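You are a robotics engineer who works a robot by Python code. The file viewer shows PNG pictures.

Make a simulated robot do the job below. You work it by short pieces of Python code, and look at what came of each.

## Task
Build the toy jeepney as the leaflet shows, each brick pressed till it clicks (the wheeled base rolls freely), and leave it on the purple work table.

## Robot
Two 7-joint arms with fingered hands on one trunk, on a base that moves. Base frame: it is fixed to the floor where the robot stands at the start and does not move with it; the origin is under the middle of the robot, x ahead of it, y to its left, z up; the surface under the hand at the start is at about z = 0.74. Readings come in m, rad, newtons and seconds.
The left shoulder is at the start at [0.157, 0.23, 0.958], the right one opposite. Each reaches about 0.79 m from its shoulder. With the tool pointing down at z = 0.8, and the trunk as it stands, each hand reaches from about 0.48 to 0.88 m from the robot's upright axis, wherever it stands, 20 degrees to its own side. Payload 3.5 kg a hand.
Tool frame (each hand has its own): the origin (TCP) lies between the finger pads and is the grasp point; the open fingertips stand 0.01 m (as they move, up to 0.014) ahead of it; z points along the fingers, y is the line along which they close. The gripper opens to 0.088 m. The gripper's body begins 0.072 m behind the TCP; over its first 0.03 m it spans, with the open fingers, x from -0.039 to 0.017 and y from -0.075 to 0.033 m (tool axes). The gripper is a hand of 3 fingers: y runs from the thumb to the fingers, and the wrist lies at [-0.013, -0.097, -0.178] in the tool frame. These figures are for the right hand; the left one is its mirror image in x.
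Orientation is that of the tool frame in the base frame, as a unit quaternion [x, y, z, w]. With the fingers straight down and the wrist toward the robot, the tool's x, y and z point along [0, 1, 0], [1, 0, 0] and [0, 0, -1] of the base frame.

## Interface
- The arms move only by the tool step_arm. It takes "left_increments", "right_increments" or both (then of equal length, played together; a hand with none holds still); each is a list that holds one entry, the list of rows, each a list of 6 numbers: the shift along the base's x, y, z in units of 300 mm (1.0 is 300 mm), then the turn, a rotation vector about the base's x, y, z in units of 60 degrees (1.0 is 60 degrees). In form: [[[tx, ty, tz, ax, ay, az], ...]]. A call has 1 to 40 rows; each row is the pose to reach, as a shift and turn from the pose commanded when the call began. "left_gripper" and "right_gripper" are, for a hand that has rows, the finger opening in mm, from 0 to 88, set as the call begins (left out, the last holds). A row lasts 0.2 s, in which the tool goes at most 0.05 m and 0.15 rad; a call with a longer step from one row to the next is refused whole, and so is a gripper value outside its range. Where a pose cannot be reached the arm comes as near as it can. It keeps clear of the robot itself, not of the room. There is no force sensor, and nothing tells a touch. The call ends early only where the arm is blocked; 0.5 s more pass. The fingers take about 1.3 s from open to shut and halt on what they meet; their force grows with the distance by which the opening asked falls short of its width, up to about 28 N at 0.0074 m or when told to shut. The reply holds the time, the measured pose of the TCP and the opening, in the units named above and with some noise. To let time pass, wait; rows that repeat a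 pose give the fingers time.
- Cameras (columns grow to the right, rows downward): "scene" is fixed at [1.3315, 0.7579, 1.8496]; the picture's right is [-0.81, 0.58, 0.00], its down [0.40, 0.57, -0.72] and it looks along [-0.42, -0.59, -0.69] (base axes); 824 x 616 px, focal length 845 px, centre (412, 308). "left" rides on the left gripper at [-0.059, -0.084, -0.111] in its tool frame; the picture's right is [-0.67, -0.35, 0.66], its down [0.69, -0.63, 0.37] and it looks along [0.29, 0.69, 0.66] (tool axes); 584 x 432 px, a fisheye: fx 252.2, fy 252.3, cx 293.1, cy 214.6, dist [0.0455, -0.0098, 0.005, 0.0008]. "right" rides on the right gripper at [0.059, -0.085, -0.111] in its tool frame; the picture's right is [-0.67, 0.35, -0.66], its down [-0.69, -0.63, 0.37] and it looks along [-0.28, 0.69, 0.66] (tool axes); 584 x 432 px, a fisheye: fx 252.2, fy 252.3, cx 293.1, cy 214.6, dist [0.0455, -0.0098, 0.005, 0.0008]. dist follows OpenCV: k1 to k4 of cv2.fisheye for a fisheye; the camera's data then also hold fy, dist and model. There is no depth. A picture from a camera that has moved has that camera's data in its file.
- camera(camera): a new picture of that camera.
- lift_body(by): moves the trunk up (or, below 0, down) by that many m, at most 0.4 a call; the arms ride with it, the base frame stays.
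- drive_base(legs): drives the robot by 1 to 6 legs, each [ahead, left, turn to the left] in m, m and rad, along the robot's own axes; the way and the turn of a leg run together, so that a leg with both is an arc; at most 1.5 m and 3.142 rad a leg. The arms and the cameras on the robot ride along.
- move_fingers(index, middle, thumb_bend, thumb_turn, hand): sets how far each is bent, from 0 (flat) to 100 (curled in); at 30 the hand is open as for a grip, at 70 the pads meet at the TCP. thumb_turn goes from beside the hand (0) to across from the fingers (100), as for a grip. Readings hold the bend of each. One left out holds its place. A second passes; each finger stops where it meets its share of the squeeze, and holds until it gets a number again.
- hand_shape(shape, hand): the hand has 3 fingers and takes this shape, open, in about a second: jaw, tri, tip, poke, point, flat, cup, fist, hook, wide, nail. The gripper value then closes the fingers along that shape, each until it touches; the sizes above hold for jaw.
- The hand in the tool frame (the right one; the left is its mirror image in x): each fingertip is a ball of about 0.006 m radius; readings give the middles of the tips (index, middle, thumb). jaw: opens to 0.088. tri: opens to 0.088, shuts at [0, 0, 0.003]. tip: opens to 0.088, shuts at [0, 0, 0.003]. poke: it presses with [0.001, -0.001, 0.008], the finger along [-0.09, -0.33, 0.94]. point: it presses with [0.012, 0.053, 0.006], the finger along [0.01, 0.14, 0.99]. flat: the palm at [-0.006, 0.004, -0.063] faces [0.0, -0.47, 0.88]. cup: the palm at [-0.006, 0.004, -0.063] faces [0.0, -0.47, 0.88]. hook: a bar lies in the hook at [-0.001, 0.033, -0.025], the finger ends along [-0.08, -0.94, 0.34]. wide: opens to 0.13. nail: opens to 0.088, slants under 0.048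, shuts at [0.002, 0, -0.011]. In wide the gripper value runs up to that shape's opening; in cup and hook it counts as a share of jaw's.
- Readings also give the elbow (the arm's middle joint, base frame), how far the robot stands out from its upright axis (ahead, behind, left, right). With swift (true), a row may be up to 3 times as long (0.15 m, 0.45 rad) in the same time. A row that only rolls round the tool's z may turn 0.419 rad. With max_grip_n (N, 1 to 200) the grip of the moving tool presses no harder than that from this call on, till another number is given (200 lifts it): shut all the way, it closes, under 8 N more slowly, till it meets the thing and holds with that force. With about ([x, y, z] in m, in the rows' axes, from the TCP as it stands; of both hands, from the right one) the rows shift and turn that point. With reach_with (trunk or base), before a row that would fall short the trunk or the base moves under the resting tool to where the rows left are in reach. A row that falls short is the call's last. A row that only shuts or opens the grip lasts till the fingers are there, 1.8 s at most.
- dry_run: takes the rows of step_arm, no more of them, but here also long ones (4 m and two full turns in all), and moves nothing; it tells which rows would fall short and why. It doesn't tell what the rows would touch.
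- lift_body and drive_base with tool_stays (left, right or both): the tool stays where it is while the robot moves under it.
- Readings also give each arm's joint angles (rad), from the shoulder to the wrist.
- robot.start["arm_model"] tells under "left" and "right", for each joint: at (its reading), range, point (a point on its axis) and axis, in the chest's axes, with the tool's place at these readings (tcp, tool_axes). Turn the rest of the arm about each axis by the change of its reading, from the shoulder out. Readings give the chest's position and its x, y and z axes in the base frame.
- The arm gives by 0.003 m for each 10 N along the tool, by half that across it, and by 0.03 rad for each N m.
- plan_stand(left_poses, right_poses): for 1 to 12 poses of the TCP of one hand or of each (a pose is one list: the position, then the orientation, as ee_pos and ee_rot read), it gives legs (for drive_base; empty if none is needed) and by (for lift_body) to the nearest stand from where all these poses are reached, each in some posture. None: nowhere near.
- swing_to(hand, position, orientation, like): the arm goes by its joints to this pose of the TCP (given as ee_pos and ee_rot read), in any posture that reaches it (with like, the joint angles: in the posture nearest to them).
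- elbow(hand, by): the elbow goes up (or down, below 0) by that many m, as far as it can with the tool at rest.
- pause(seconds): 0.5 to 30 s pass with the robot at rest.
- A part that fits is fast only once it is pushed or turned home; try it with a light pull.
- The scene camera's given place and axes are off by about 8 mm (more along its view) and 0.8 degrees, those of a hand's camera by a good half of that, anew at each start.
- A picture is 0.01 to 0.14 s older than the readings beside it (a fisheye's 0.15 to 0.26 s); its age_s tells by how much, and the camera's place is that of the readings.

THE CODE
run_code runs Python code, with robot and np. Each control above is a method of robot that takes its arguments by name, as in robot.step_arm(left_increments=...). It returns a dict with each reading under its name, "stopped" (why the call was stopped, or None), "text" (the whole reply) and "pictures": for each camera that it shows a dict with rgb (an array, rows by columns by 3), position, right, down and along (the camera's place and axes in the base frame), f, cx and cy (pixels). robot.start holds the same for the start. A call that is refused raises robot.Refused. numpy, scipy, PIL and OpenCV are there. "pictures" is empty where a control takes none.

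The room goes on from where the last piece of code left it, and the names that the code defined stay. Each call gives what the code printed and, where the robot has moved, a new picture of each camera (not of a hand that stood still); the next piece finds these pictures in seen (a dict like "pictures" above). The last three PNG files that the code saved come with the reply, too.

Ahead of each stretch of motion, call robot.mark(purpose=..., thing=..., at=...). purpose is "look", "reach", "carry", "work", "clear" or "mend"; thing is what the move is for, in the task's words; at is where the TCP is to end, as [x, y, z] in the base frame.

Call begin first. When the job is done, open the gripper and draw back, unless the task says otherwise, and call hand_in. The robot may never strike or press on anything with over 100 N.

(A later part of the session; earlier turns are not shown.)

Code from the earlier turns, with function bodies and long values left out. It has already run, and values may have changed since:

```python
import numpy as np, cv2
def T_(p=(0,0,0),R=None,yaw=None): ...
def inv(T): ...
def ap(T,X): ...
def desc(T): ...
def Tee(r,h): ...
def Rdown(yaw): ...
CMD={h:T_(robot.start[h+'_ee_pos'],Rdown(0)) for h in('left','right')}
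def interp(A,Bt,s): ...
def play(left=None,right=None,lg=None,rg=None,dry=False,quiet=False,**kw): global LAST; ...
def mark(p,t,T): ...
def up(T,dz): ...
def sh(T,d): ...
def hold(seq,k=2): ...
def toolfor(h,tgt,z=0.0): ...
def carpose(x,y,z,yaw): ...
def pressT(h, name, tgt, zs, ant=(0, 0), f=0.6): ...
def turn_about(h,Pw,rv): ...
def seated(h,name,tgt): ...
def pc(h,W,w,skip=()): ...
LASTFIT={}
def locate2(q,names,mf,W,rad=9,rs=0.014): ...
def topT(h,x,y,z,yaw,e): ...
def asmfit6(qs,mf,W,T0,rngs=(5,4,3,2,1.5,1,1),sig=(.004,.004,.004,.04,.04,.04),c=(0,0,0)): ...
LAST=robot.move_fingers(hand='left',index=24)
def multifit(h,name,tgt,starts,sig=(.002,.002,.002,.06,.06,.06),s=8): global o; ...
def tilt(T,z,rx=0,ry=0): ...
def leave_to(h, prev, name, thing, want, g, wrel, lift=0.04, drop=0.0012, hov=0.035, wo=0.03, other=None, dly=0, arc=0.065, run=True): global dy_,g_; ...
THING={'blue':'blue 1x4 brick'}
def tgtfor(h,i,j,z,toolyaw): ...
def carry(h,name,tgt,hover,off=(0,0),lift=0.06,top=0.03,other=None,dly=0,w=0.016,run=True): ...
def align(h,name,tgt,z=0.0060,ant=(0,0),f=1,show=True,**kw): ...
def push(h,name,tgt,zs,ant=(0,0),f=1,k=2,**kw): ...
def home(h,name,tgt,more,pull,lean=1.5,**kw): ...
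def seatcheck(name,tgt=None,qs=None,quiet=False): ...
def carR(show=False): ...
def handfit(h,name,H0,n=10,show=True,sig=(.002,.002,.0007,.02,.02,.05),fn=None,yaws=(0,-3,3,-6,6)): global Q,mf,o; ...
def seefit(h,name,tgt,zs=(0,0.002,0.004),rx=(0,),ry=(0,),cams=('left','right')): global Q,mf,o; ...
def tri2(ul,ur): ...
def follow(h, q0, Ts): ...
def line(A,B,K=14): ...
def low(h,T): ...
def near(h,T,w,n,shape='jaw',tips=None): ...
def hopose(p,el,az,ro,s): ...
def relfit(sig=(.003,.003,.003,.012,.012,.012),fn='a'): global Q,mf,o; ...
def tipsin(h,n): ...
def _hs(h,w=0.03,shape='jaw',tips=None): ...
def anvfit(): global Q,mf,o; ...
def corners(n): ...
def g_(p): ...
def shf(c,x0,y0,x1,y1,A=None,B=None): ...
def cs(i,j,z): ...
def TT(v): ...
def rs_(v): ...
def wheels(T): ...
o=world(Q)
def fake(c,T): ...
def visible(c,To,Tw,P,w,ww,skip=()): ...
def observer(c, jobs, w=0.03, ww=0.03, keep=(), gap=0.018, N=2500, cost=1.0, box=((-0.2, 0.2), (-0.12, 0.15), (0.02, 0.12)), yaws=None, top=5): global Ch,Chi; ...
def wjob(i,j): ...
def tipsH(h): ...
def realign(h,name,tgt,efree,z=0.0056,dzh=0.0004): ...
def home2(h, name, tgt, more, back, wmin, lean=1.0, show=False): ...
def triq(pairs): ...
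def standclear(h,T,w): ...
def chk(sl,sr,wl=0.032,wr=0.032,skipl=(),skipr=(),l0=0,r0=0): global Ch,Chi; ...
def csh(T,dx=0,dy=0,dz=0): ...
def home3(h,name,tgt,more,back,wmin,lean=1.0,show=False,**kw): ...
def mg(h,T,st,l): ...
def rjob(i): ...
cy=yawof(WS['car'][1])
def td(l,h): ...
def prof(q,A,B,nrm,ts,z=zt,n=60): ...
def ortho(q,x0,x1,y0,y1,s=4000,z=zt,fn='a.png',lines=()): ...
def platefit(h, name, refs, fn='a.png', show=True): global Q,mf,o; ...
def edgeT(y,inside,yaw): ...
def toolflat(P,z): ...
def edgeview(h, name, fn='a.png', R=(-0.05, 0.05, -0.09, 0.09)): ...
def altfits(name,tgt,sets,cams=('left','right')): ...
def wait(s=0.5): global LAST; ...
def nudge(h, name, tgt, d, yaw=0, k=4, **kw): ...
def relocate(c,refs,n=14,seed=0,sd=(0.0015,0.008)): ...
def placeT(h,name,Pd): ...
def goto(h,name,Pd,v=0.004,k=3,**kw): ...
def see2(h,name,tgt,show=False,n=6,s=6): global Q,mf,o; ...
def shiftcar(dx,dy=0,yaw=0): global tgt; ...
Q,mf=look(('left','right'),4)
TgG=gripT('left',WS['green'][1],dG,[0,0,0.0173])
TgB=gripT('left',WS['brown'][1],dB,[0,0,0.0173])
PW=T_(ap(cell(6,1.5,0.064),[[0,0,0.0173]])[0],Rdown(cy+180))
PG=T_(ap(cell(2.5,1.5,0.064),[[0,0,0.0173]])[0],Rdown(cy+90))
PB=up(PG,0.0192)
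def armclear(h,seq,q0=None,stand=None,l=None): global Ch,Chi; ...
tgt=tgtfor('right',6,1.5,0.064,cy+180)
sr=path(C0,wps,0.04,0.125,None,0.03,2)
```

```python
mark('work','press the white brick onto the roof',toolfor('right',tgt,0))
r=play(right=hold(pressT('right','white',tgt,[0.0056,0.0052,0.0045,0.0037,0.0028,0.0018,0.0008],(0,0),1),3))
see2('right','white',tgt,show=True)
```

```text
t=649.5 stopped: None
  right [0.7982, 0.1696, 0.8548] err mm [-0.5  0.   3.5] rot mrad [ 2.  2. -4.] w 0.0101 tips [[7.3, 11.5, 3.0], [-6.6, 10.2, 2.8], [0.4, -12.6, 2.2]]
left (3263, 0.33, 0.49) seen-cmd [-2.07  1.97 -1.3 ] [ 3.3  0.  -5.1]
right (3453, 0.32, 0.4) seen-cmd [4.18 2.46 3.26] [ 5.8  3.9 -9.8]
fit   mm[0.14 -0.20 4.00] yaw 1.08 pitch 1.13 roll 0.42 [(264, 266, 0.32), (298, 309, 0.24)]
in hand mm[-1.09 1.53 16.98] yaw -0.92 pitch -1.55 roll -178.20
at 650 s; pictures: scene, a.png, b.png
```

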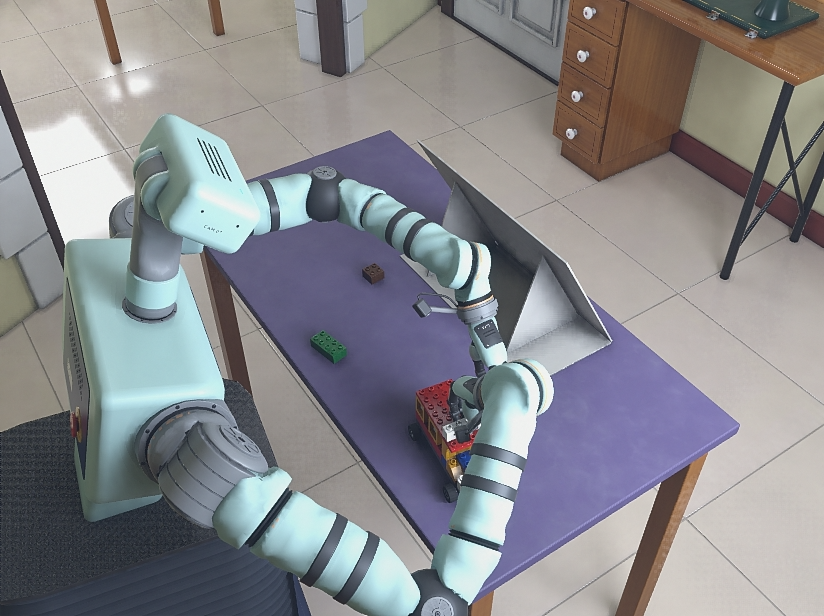

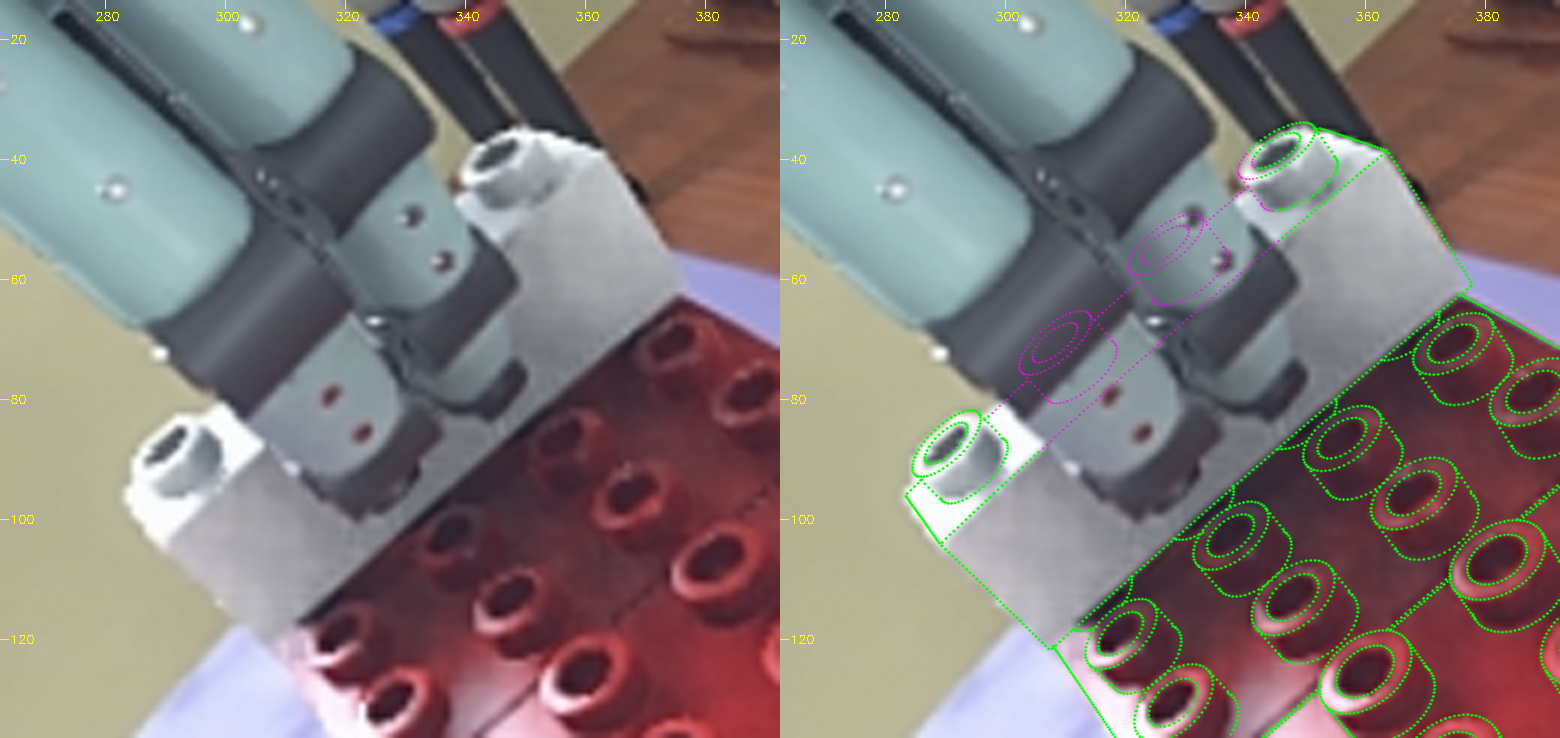

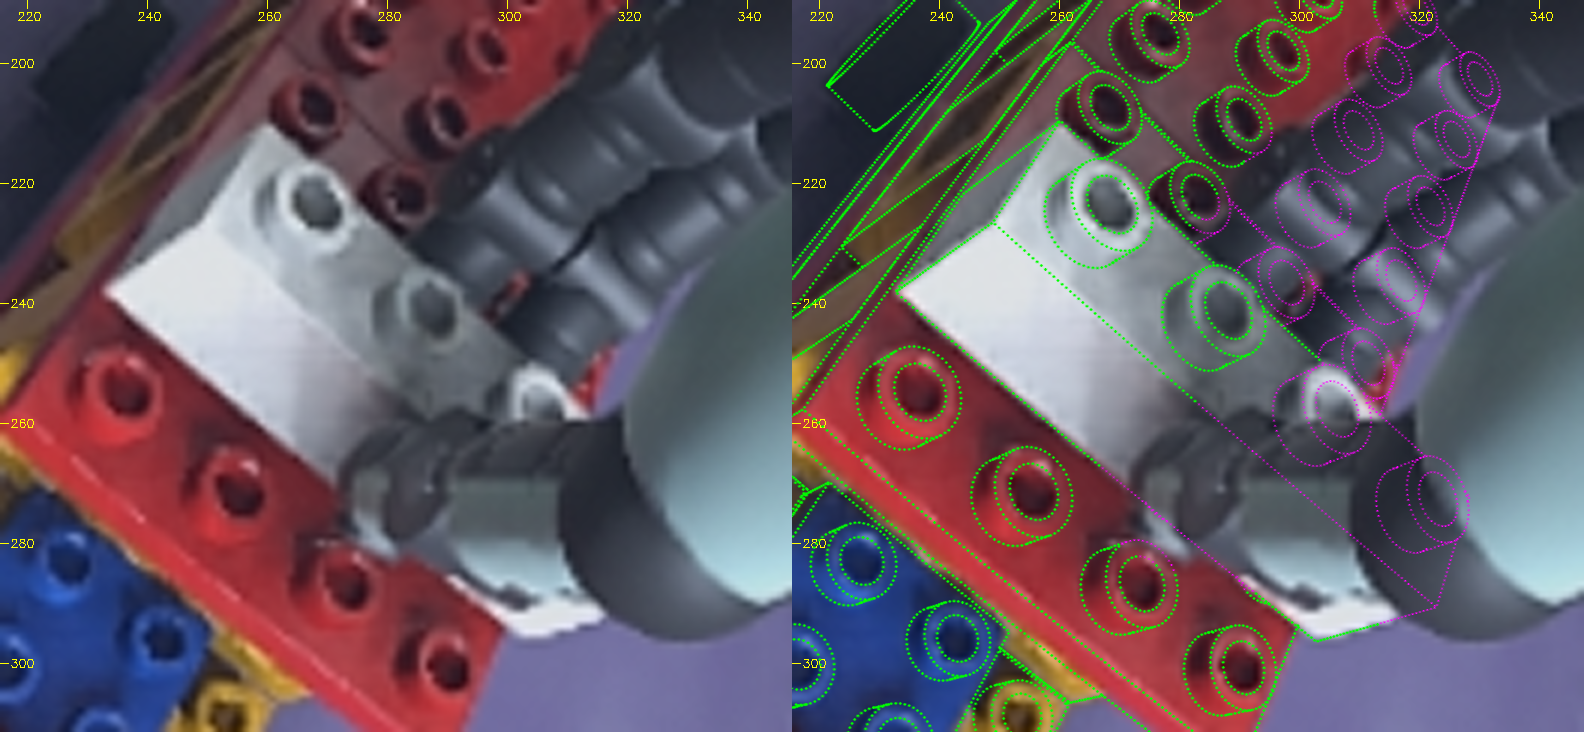

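```python
C0=CMD['right']; pv=ap(o['white'][1],[[0.020,0,0]])[0]
def ta(deg,dz): return up(turn_about('right',pv,np.array([0,0,np.radians(deg)])),dz)
seq=[ta(-0.5,0.0012),ta(-1.2,0.0018),ta(-1.5,0.0018),ta(-1.5,0.0012),ta(-1.3,0.0004),ta(-1.2,-0.0004),ta(-1.1,-0.0012)]
r=play(right=hold(seq,3))
see2('right','white',tgt,show=False)
```

```text
t=651.6 stopped: None
  right [0.7986, 0.1681, 0.8538] err mm [-0.2 -1.8  3.7] rot mrad [-2.  2. -5.] w 0.0102 tips [[7.3, 11.5, 3.0], [-6.6, 10.2, 2.8], [0.4, -12.6, 2.2]]
left (3251, 0.32, 0.48) seen-cmd [-1.85  2.7  -1.22] [ 3.9  0.4 -4.9]
right (3517, 0.31, 0.41) seen-cmd [3.93 2.47 3.54] [ 4.9  3.8 -9.7]
fit   mm[0.09 -0.01 3.43] yaw -0.12 pitch 0.06 roll -0.39 [(264, 269, 0.32), (297, 307, 0.27)]
in hand mm[-0.89 1.68 16.63] yaw -0.79 pitch -0.50 roll -178.95
at 652 s; pictures: scene
```

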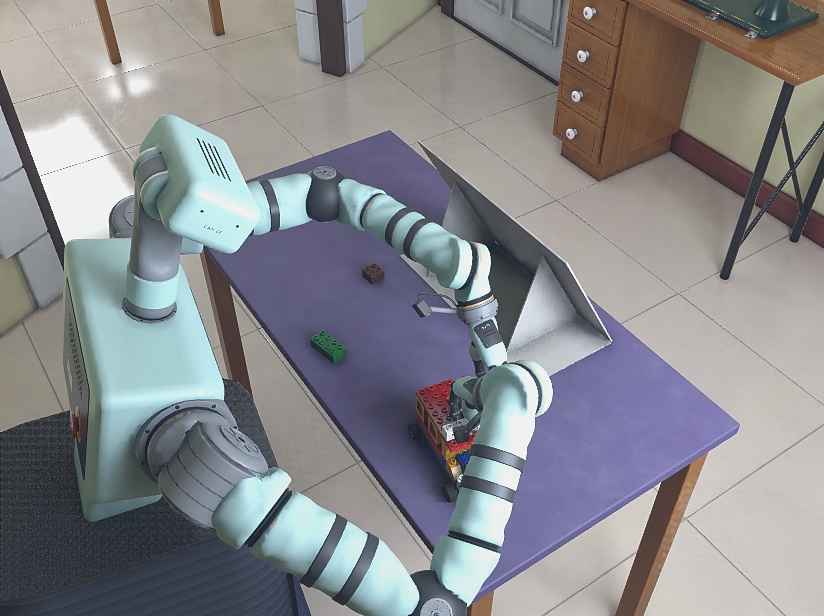

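```python
home3('right','white',tgt,0.0085,0.0008,0.007,lean=0.0,show=True)
```

```text
t=653.3 stopped: None
  right [0.7988, 0.1679, 0.8495] err mm [ 0.  -2.   7.9] rot mrad [-1.  4. -5.] w 0.0103 tips [[7.3, 11.5, 3.0], [-8.5, 11.2, 2.8], [0.1, -11.8, 2.9]]
t=654.0 stopped: None
  right [0.7976, 0.1694, 0.8523] err mm [-1.2 -0.5  1.4] rot mrad [-2. -2. -5.] w 0.0095 tips [[7.7, 11.4, 4.4], [-8.5, 11.2, 2.8], [0.1, -11.8, 2.9]]
left (3319, 0.32, 0.48) seen-cmd [-2.26  2.84 -1.29] [ 4.2 -0.  -5.1]
right (3497, 0.31, 0.42) seen-cmd [3.87 3.16 0.12] [-3.5  4.8 -6.5]
prior mm[0.00 -0.00 0.00] yaw 0.00 pitch 0.00 roll 0.00
fit   mm[0.08 0.22 0.19] yaw -0.05 pitch 0.03 roll -0.88 [(232, 237, 0.37), (299, 311, 0.21)] [0.09 0.17 0.09 8.91 3.47 4.64]
in hand mm[-0.72 1.94 17.29] yaw -0.68 pitch -0.50 roll -178.97
white gap mm (rear-near, rear-far, front-near, front-far) [ 0.24  0.33 -0.11 -0.01] [(226, 234, 0.39), (298, 310, 0.19)] sd 0.08
at 654 s; pictures: scene, a.png, b.png
```

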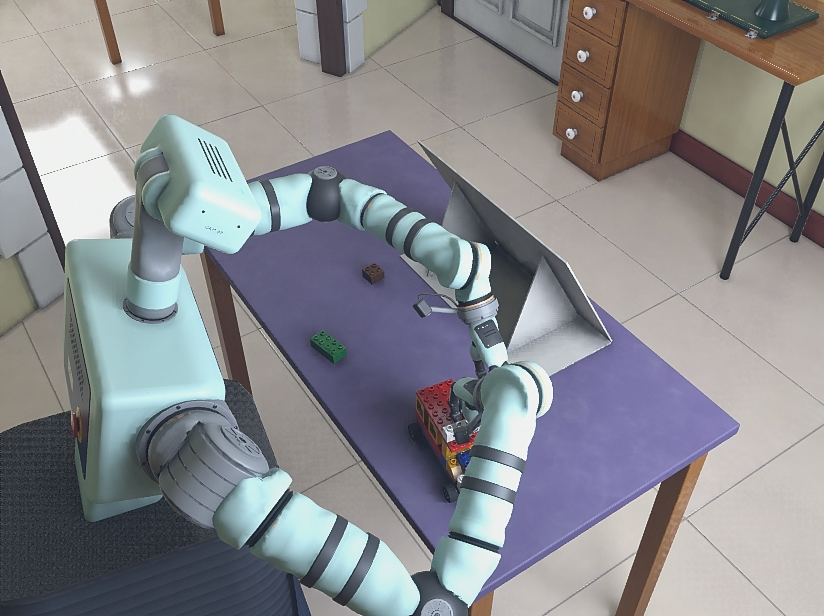

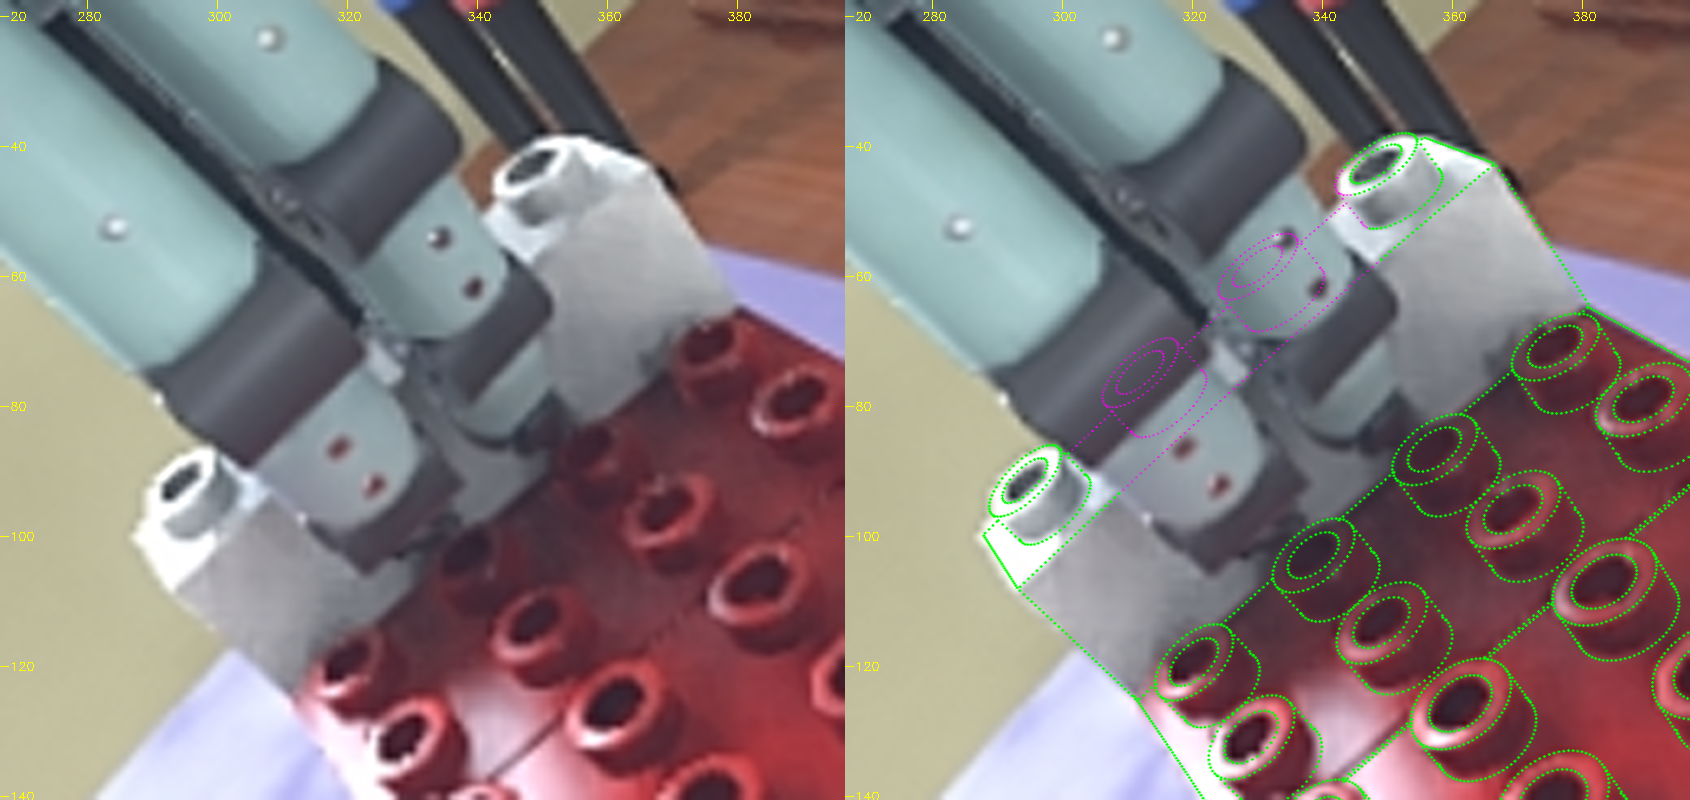

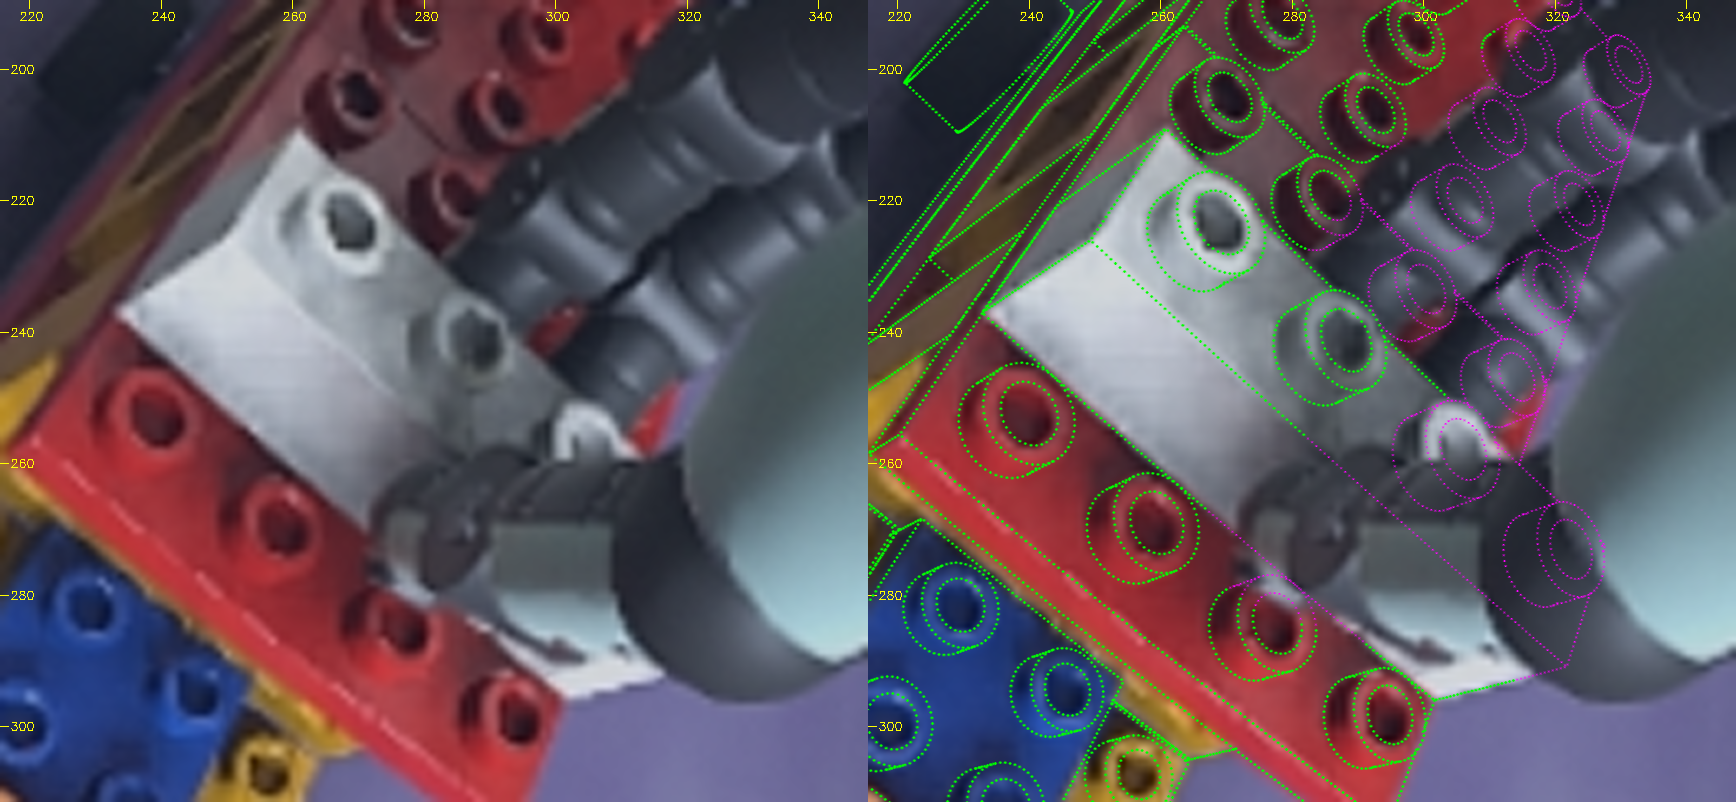

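```python
tgtW=tgt.copy()
st=(1.2352,-0.105,166.9)
OR=carpose(-0.034,0.112,0.07,246)
for l in (0.13,0.15,0.17,0.19,0.21):
    s=[]
    for nm,h,T in(('gG','left',TgG),('hG','left',up(TgG,0.05)),('pG','left',PG),('gB','left',TgB),('pB','left',PB),('obsR','right',OR),('pW','right',up(PW,0.1))):
        s.append(nm+' '+mg(h,T,st,l).split()[1])
    print(l,s)
print(LAST['trunk travel left (down, up)'],LAST['chest position'],LAST['chest axes'])
print(mg('left',TgG,st,0.17)); print(mg('left',PG,st,0.17)); print(LAST['left_joint angles'])
```

```text
0.13 ['gG 0.17', 'hG 0.07', 'pG 0.65', 'gB 0.64', 'pB 0.65', 'obsR 0.93', 'pW 0.54']
0.15 ['gG 0.27', 'hG 0.16', 'pG 0.61', 'gB 0.73', 'pB 0.63', 'obsR 0.96', 'pW 0.61']
0.17 ['gG 0.38', 'hG 0.25', 'pG 0.57', 'gB 0.84', 'pB 0.59', 'obsR 0.91', 'pW 0.68']
0.19 ['gG 0.49', 'hG 0.36', 'pG 0.52', 'gB 0.95', 'pB 0.54', 'obsR 0.75', 'pW 0.75']
0.21 ['gG 0.59', 'hG 0.45', 'pG 0.47', 'gB 1.08', 'pB 0.49', 'obsR 0.47', 'pW 0.80']
[-0.121, 0.333] [1.1773, -0.089, 1.0343] [[-0.9319, 0.2149, -0.2921], [-0.225, -0.9744, 0.001], [-0.2844, 0.0667, 0.9564]]
-  0.38 [ 0.1  0.4 -0.6  2.1  0.4 -2.0  1.7] z0.86
-  0.57 [ 1.6  0.2 -1.6  1.4  1.3 -1.6  2.2] z1.12
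[1.703, 0.539, -1.237, 1.358, 1.955, -1.096, -0.014]
at 654 s; pictures: none, as the robot has not moved
```

```python
seated('right','white',tgt)
C0=CMD['right']
mark('clear',THING['white'],up(C0,0.13))
r=play(right=[C0,C0,up(C0,0.004),up(C0,0.014),up(C0,0.026)],rg=28)
see2(None,'white',tgt,show=False); seatcheck('white',tgt)
```

```text
t=656.5 stopped: None
  right [0.8003, 0.1689, 0.8783] err mm [ 1.5 -1.   1.4] rot mrad [-2. -0. -3.] w 0.0271 tips [[8.3, 20.0, 3.8], [-8.3, 19.4, 2.4], [-0.9, -21.2, 3.2]]
left (3724, 0.35, 0.48) seen-cmd [-2.13  2.85 -1.24] [ 1.3  0.3 -6.2]
right (3855, 0.32, 0.4) seen-cmd [ 3.73  3.06 -4.67] [ 2.3  4.6 -7.4]
fit   mm[0.11 0.04 0.30] yaw -0.19 pitch -0.21 roll -0.25 [(332, 335, 0.31), (319, 329, 0.23)]
white gap mm (rear-near, rear-far, front-near, front-far) [0.39 0.31 0.32 0.24] [(337, 340, 0.3), (315, 327, 0.25)] sd 0.07
at 657 s; pictures: scene, right
```

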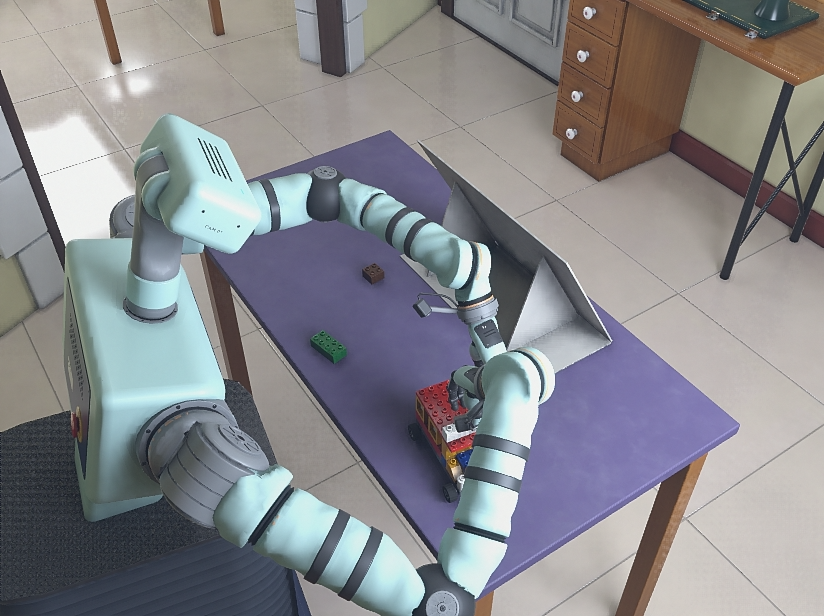

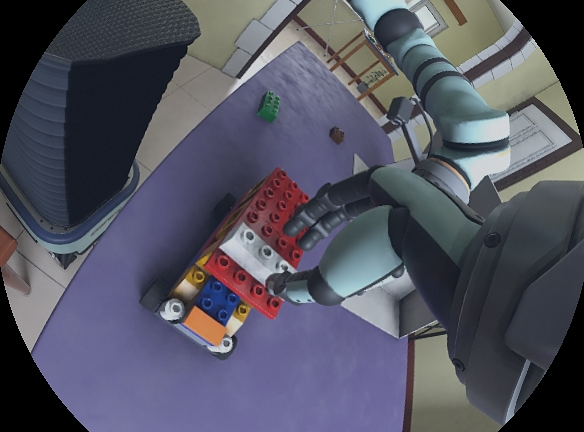

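```python
see2(None,'white',tgt,show=True,s=8); seatcheck('white',tgt); seatcheck('roofB'); seatcheck('roofA')
```

```text
left (3722, 0.34, 0.48) seen-cmd [-2.13  2.85 -1.24] [ 1.3  0.2 -6.2]
right (3853, 0.31, 0.4) seen-cmd [ 3.67  3.02 -4.97] [ 2.2  4.9 -7.7]
fit   mm[0.11 0.14 0.24] yaw -0.18 pitch -0.19 roll -0.29 [(329, 332, 0.31), (318, 329, 0.22)]
white gap mm (rear-near, rear-far, front-near, front-far) [0.31 0.25 0.19 0.12] [(331, 334, 0.34), (315, 327, 0.23)] sd 0.07
roofB gap mm (rear-near, rear-far, front-near, front-far) [-0.02  0.04 -0.42 -0.35] [(614, 628, 0.37), (750, 765, 0.35)] sd 0.07
roofA gap mm (rear-near, rear-far, front-near, front-far) [-0.18  0.17 -0.17  0.17] [(1778, 1817, 0.33), (604, 621, 0.33)] sd 0.05
at 657 s; pictures: a.png, b.png
```

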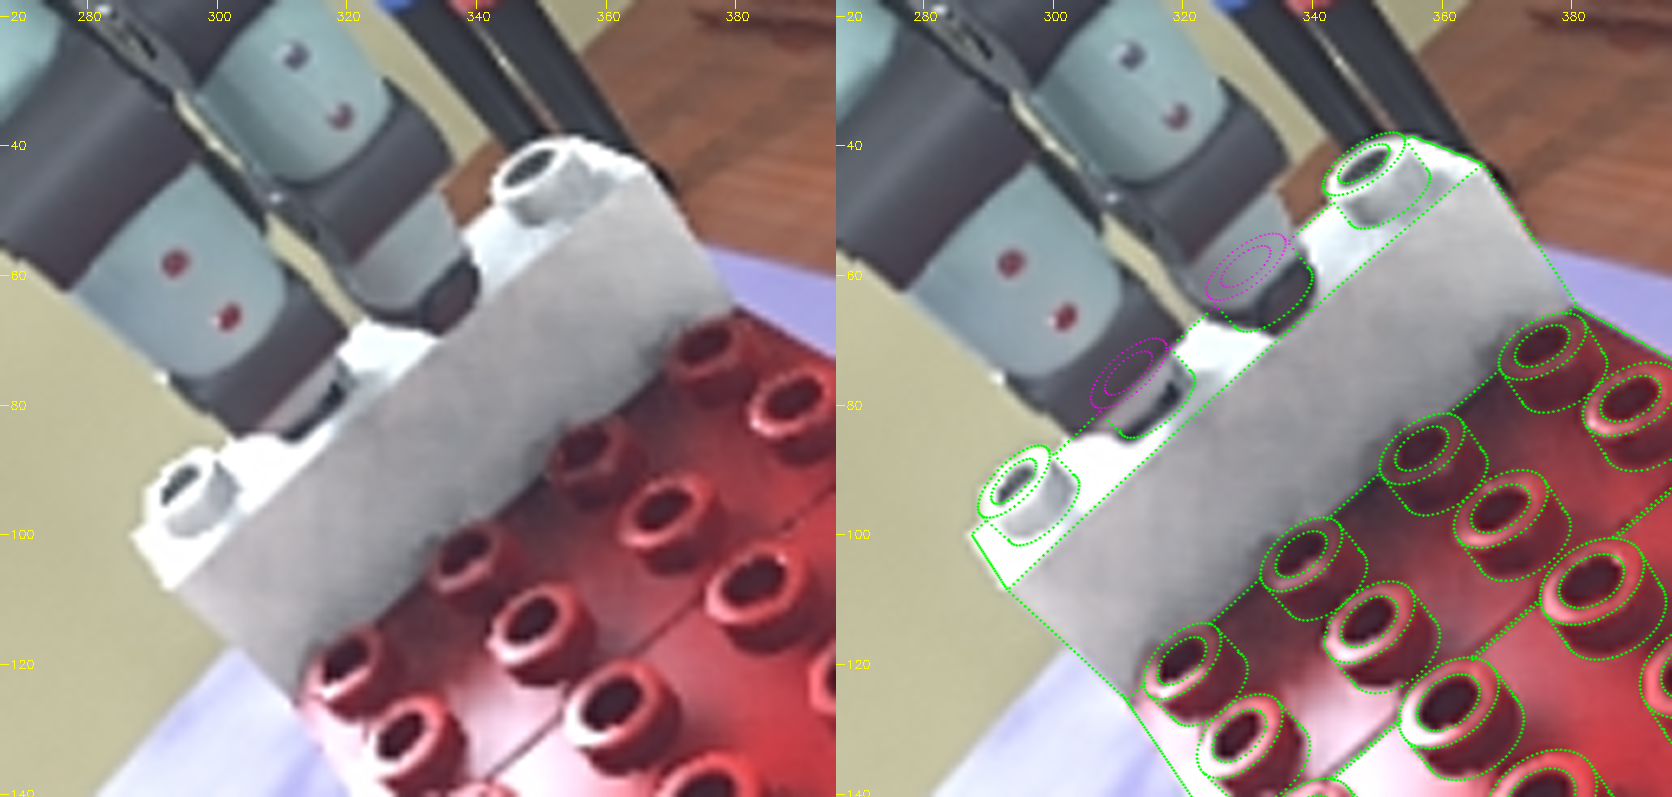

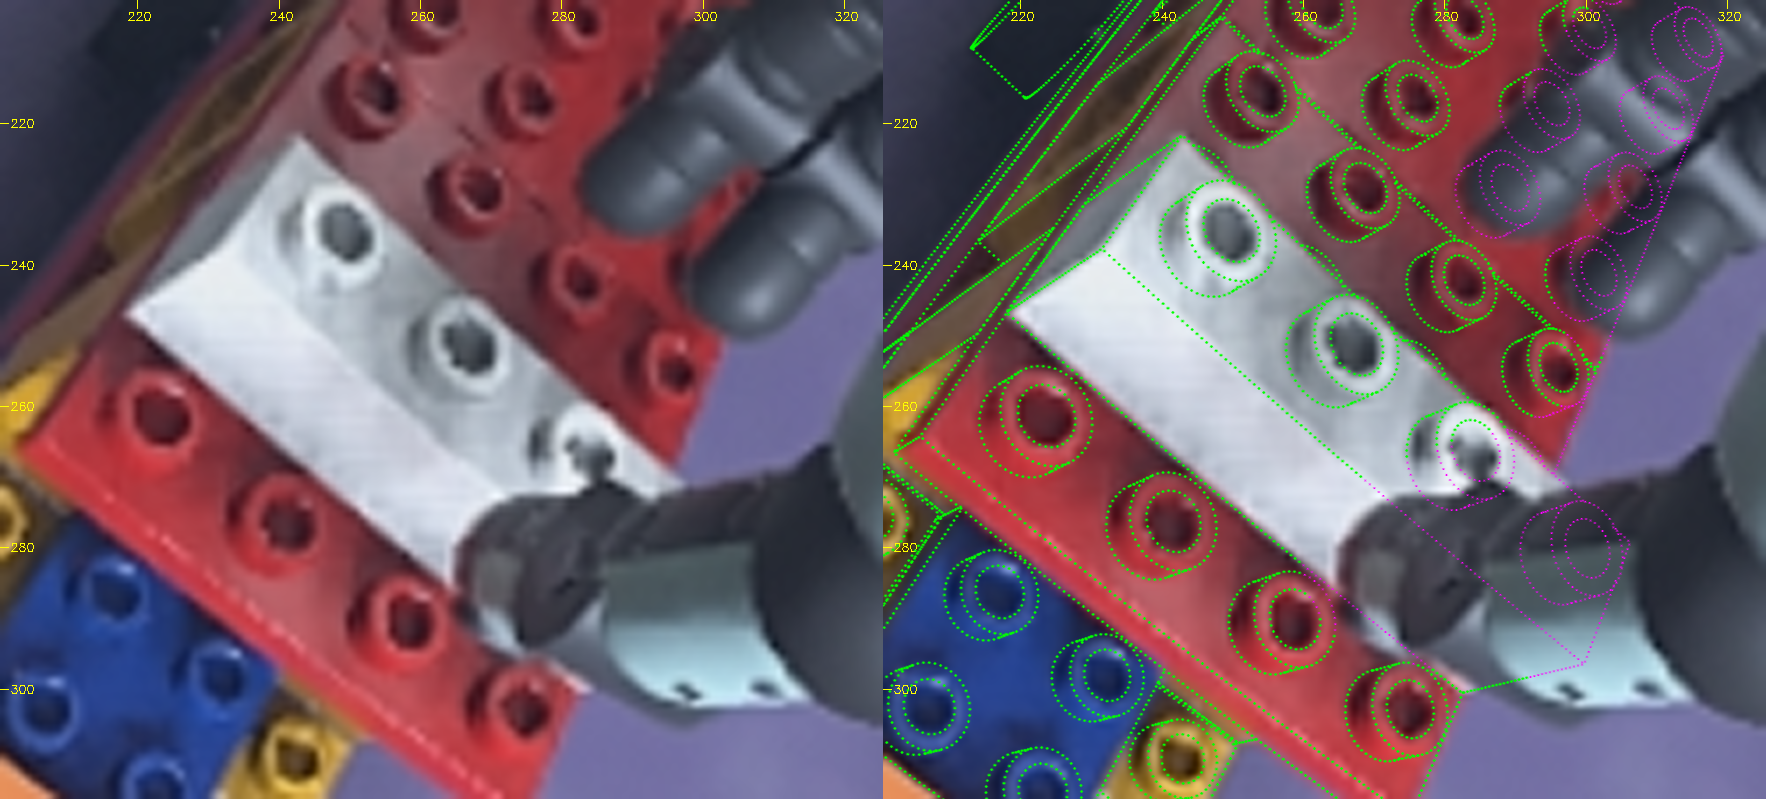

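```python
efree=np.array([0.0038,0.0030,0.0002])
TP=T_(ap(tgt,[[0.0,0.0103,0.0343]])[0],Rdown(cy+180)); TPc=sh(TP,-efree)
print(desc(inv(tgt)@sh(CMD['right'],efree)),desc(inv(tgt)@TP))
A=up(TPc,0.009)
sr=[interp(CMD['right'],A,0.5),A,up(TPc,0.006),up(TPc,0.003),TPc]+[up(TPc,-z) for z in (0.003,0.006,0.008,0.0095,0.0095,0.0095)]
mark('work','press the white brick home',TP)
r=play(right=sr[:4]+[sr[3]]*1,rg=5,max_grip_n=200)
see2(None,'white',tgt,show=True,s=7); print(tipsin('right','white'))
```

```text
mm[0.64 2.56 43.49] yaw -0.34 pitch -0.72 roll 178.34 mm[0.00 10.30 34.30] yaw -0.00 pitch 0.00 roll 180.00
t=657.8 stopped: None
  right [0.8, 0.1771, 0.8727] err mm [ 0.3 -0.5  1.9] rot mrad [-0. -2. -1.] w 0.0067 tips [[7.4, 7.8, 3.1], [-6.7, 8.0, 2.8], [-0.4, -6.9, 1.7]]
left (3747, 0.36, 0.48) seen-cmd [-2.2   2.93 -1.36] [ 0.7  0.1 -6.8]
right (3675, 0.32, 0.41) seen-cmd [3.5  2.94 0.03] [ 1.3  1.5 -5. ]
fit   mm[0.08 0.04 0.32] yaw 0.03 pitch -0.02 roll -0.21 [(431, 437, 0.38), (282, 299, 0.21)]
[[ 7.1  2.3 34. ]
 [-7.   2.2 34.3]
 [-0.6 17.1 35.4]]
at 658 s; pictures: scene, right, a.png, b.png
```

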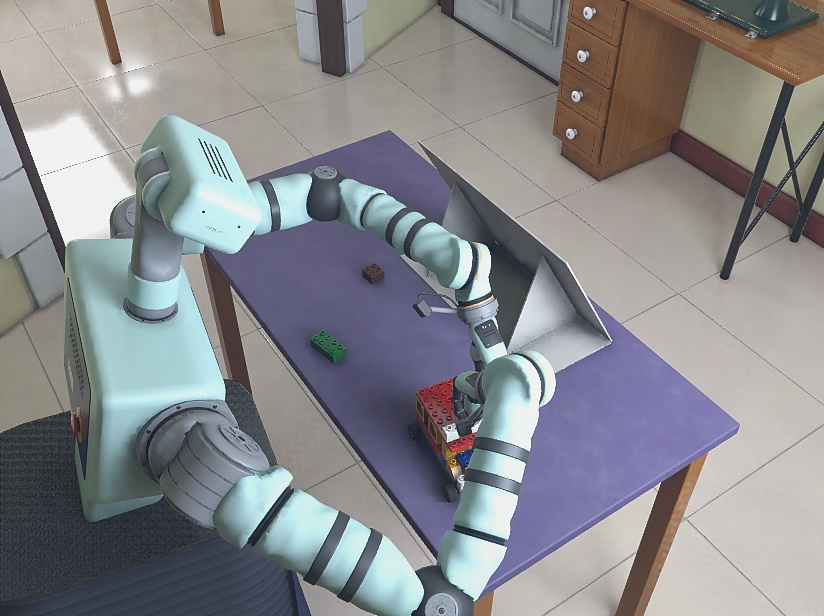

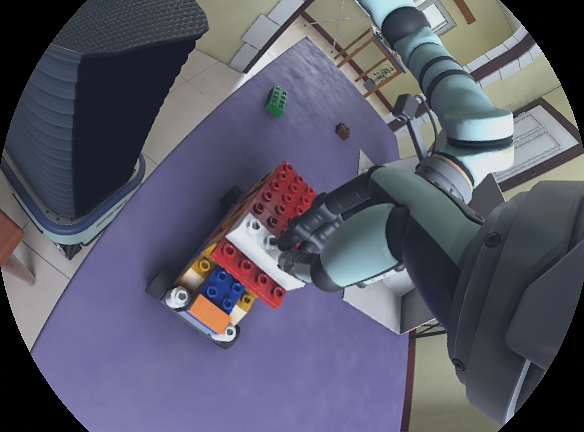

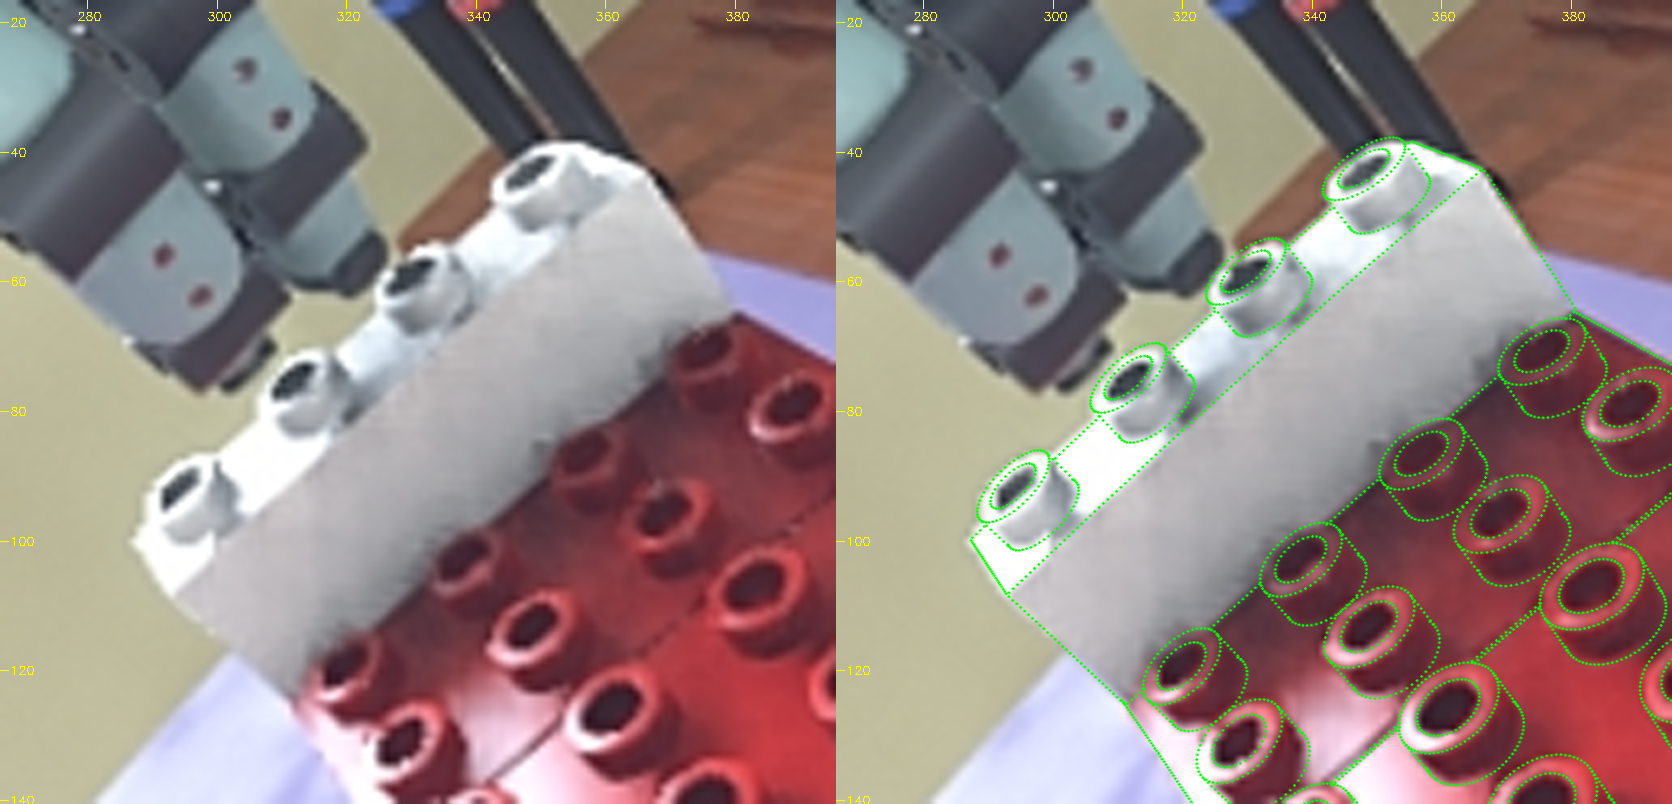

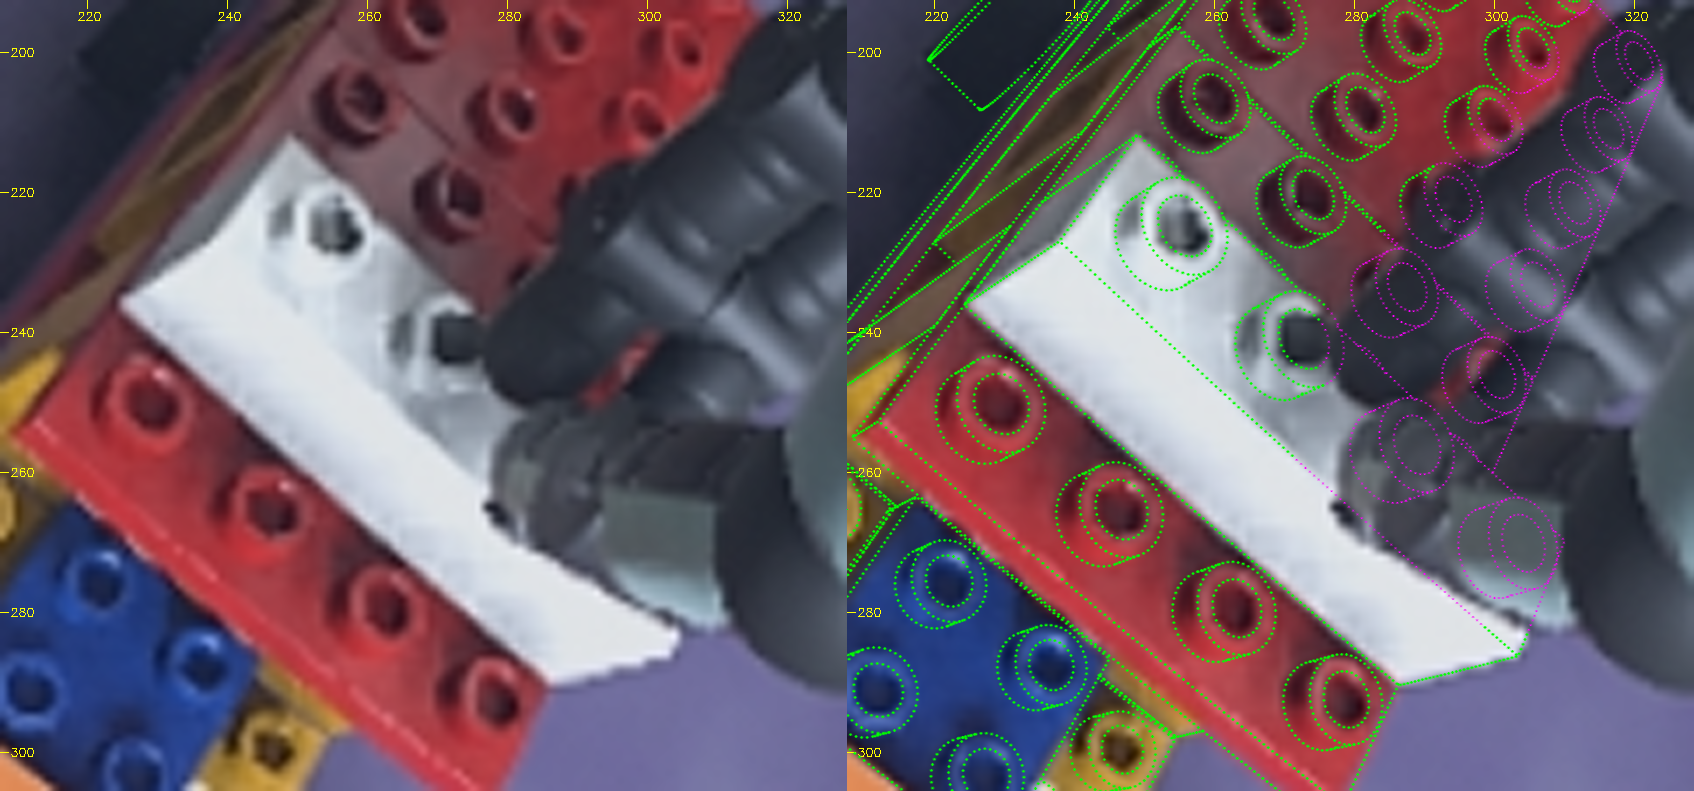

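```python
QL0=Q['left']; P0=o['white'][1].copy()
sr=[TPc]+[up(TPc,-z) for z in (0.003,0.006,0.008,0.010,0.011,0.011)]
r=play(right=sr)
r=play(right=[up(TPc,-0.005),up(TPc,0.003),up(TPc,0.010)])
see2(None,'white',tgt,show=False); seatcheck('white',tgt)
a=QL0['rgb'].astype(float); b=Q['left']['rgb'].astype(float)
from PIL import Image
im=np.hstack([a[25:140,275:395],b[25:140,275:395],np.clip(128+3*(b-a),0,255)[25:140,275:395]]).astype(np.uint8)
Image.fromarray(im).resize((im.shape[1]*5,im.shape[0]*5),Image.BICUBIC).save('a.png')
```

```text
t=659.7 stopped: None
  right [0.8008, 0.1747, 0.8681] err mm [ 1.1 -2.9 11.3] rot mrad [-8.  3. -1.] w 0.0058 tips [[7.0, 5.0, 3.1], [-6.7, 8.0, 2.8], [0.4, -10.1, 2.1]]
t=661.1 stopped: None
  right [0.7997, 0.1757, 0.8788] err mm [-0.  -1.9  1. ] rot mrad [-0. -2.  1.] w 0.0066 tips [[7.9, 9.2, 3.8], [-6.9, 9.0, 3.9], [1.5, -9.9, 2.0]]
left (3809, 0.34, 0.49) seen-cmd [-1.88  5.35 -0.79] [ 1.8  1.  -6.6]
right (3626, 0.32, 0.39) seen-cmd [ 4.15  5.51 -0.48] [-0.2  2.  -4.8]
fit   mm[0.08 0.15 0.30] yaw 0.09 pitch -0.20 roll 0.04 [(430, 436, 0.36), (297, 312, 0.22)]
white gap mm (rear-near, rear-far, front-near, front-far) [0.28 0.21 0.23 0.16] [(430, 437, 0.39), (298, 312, 0.21)] sd 0.07
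at 661 s; pictures: scene, right, a.png
```

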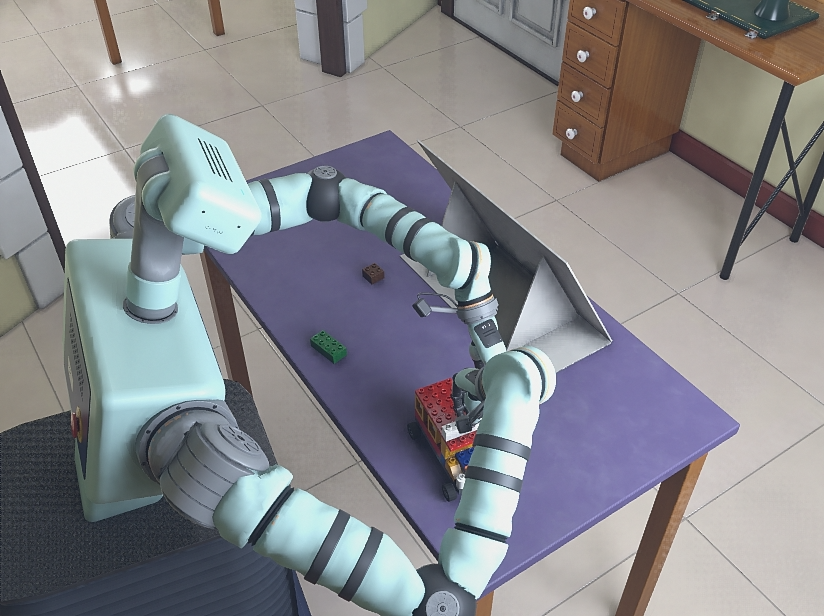

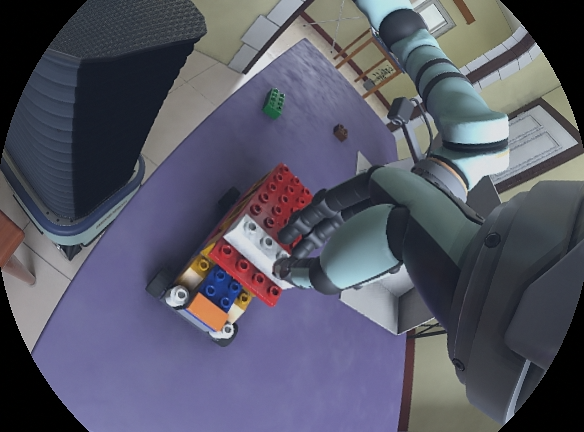

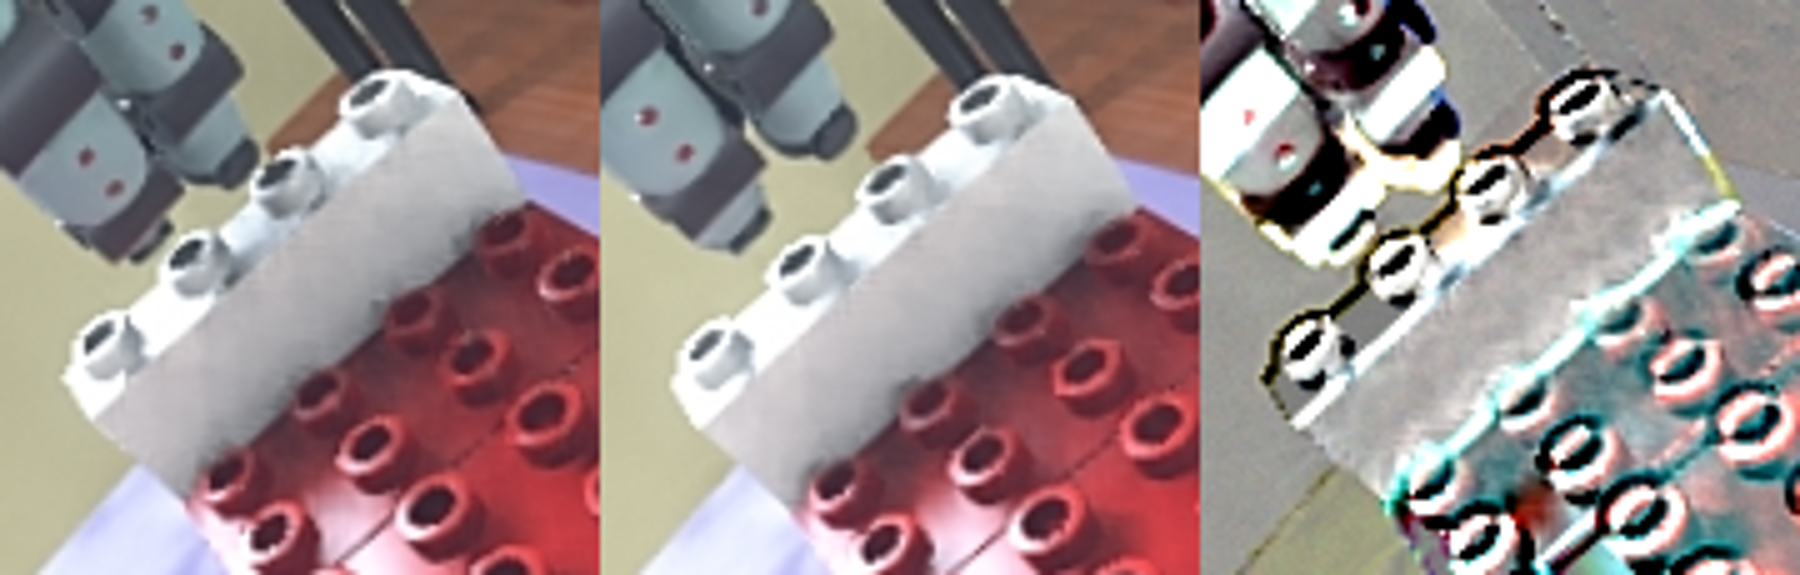

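```python
shiftcar(-0.0025)
mark('reach',THING['green'],TgG)
r=robot.lift_body(by=0.11); LAST=r; print(r['stopped'])
for h in CMD: print(h,desc(Tee(r,h)),desc(up(CMD[h],0.11)))
print(r['trunk travel left (down, up)'],r['chest position'],r['left_joint angles'],r['right_joint angles'])
```

```text
None
left mm[705.00 110.30 933.40] yaw 175.76 pitch 0.22 roll 179.88 mm[706.99 109.52 934.66] yaw 176.00 pitch 0.00 roll 180.00
right mm[798.70 177.40 987.30] yaw -11.59 pitch -0.11 roll -179.99 mm[799.73 177.61 987.76] yaw -11.78 pitch 0.00 roll 180.00
[-0.231, 0.223] [1.2226, -0.0996, 1.1532] [1.421, 0.295, -0.929, 1.03, 1.861, -1.335, -0.182] [1.093, 1.035, -0.675, 1.689, 2.339, -1.655, -0.304]
at 663 s; pictures: scene, right, left
```

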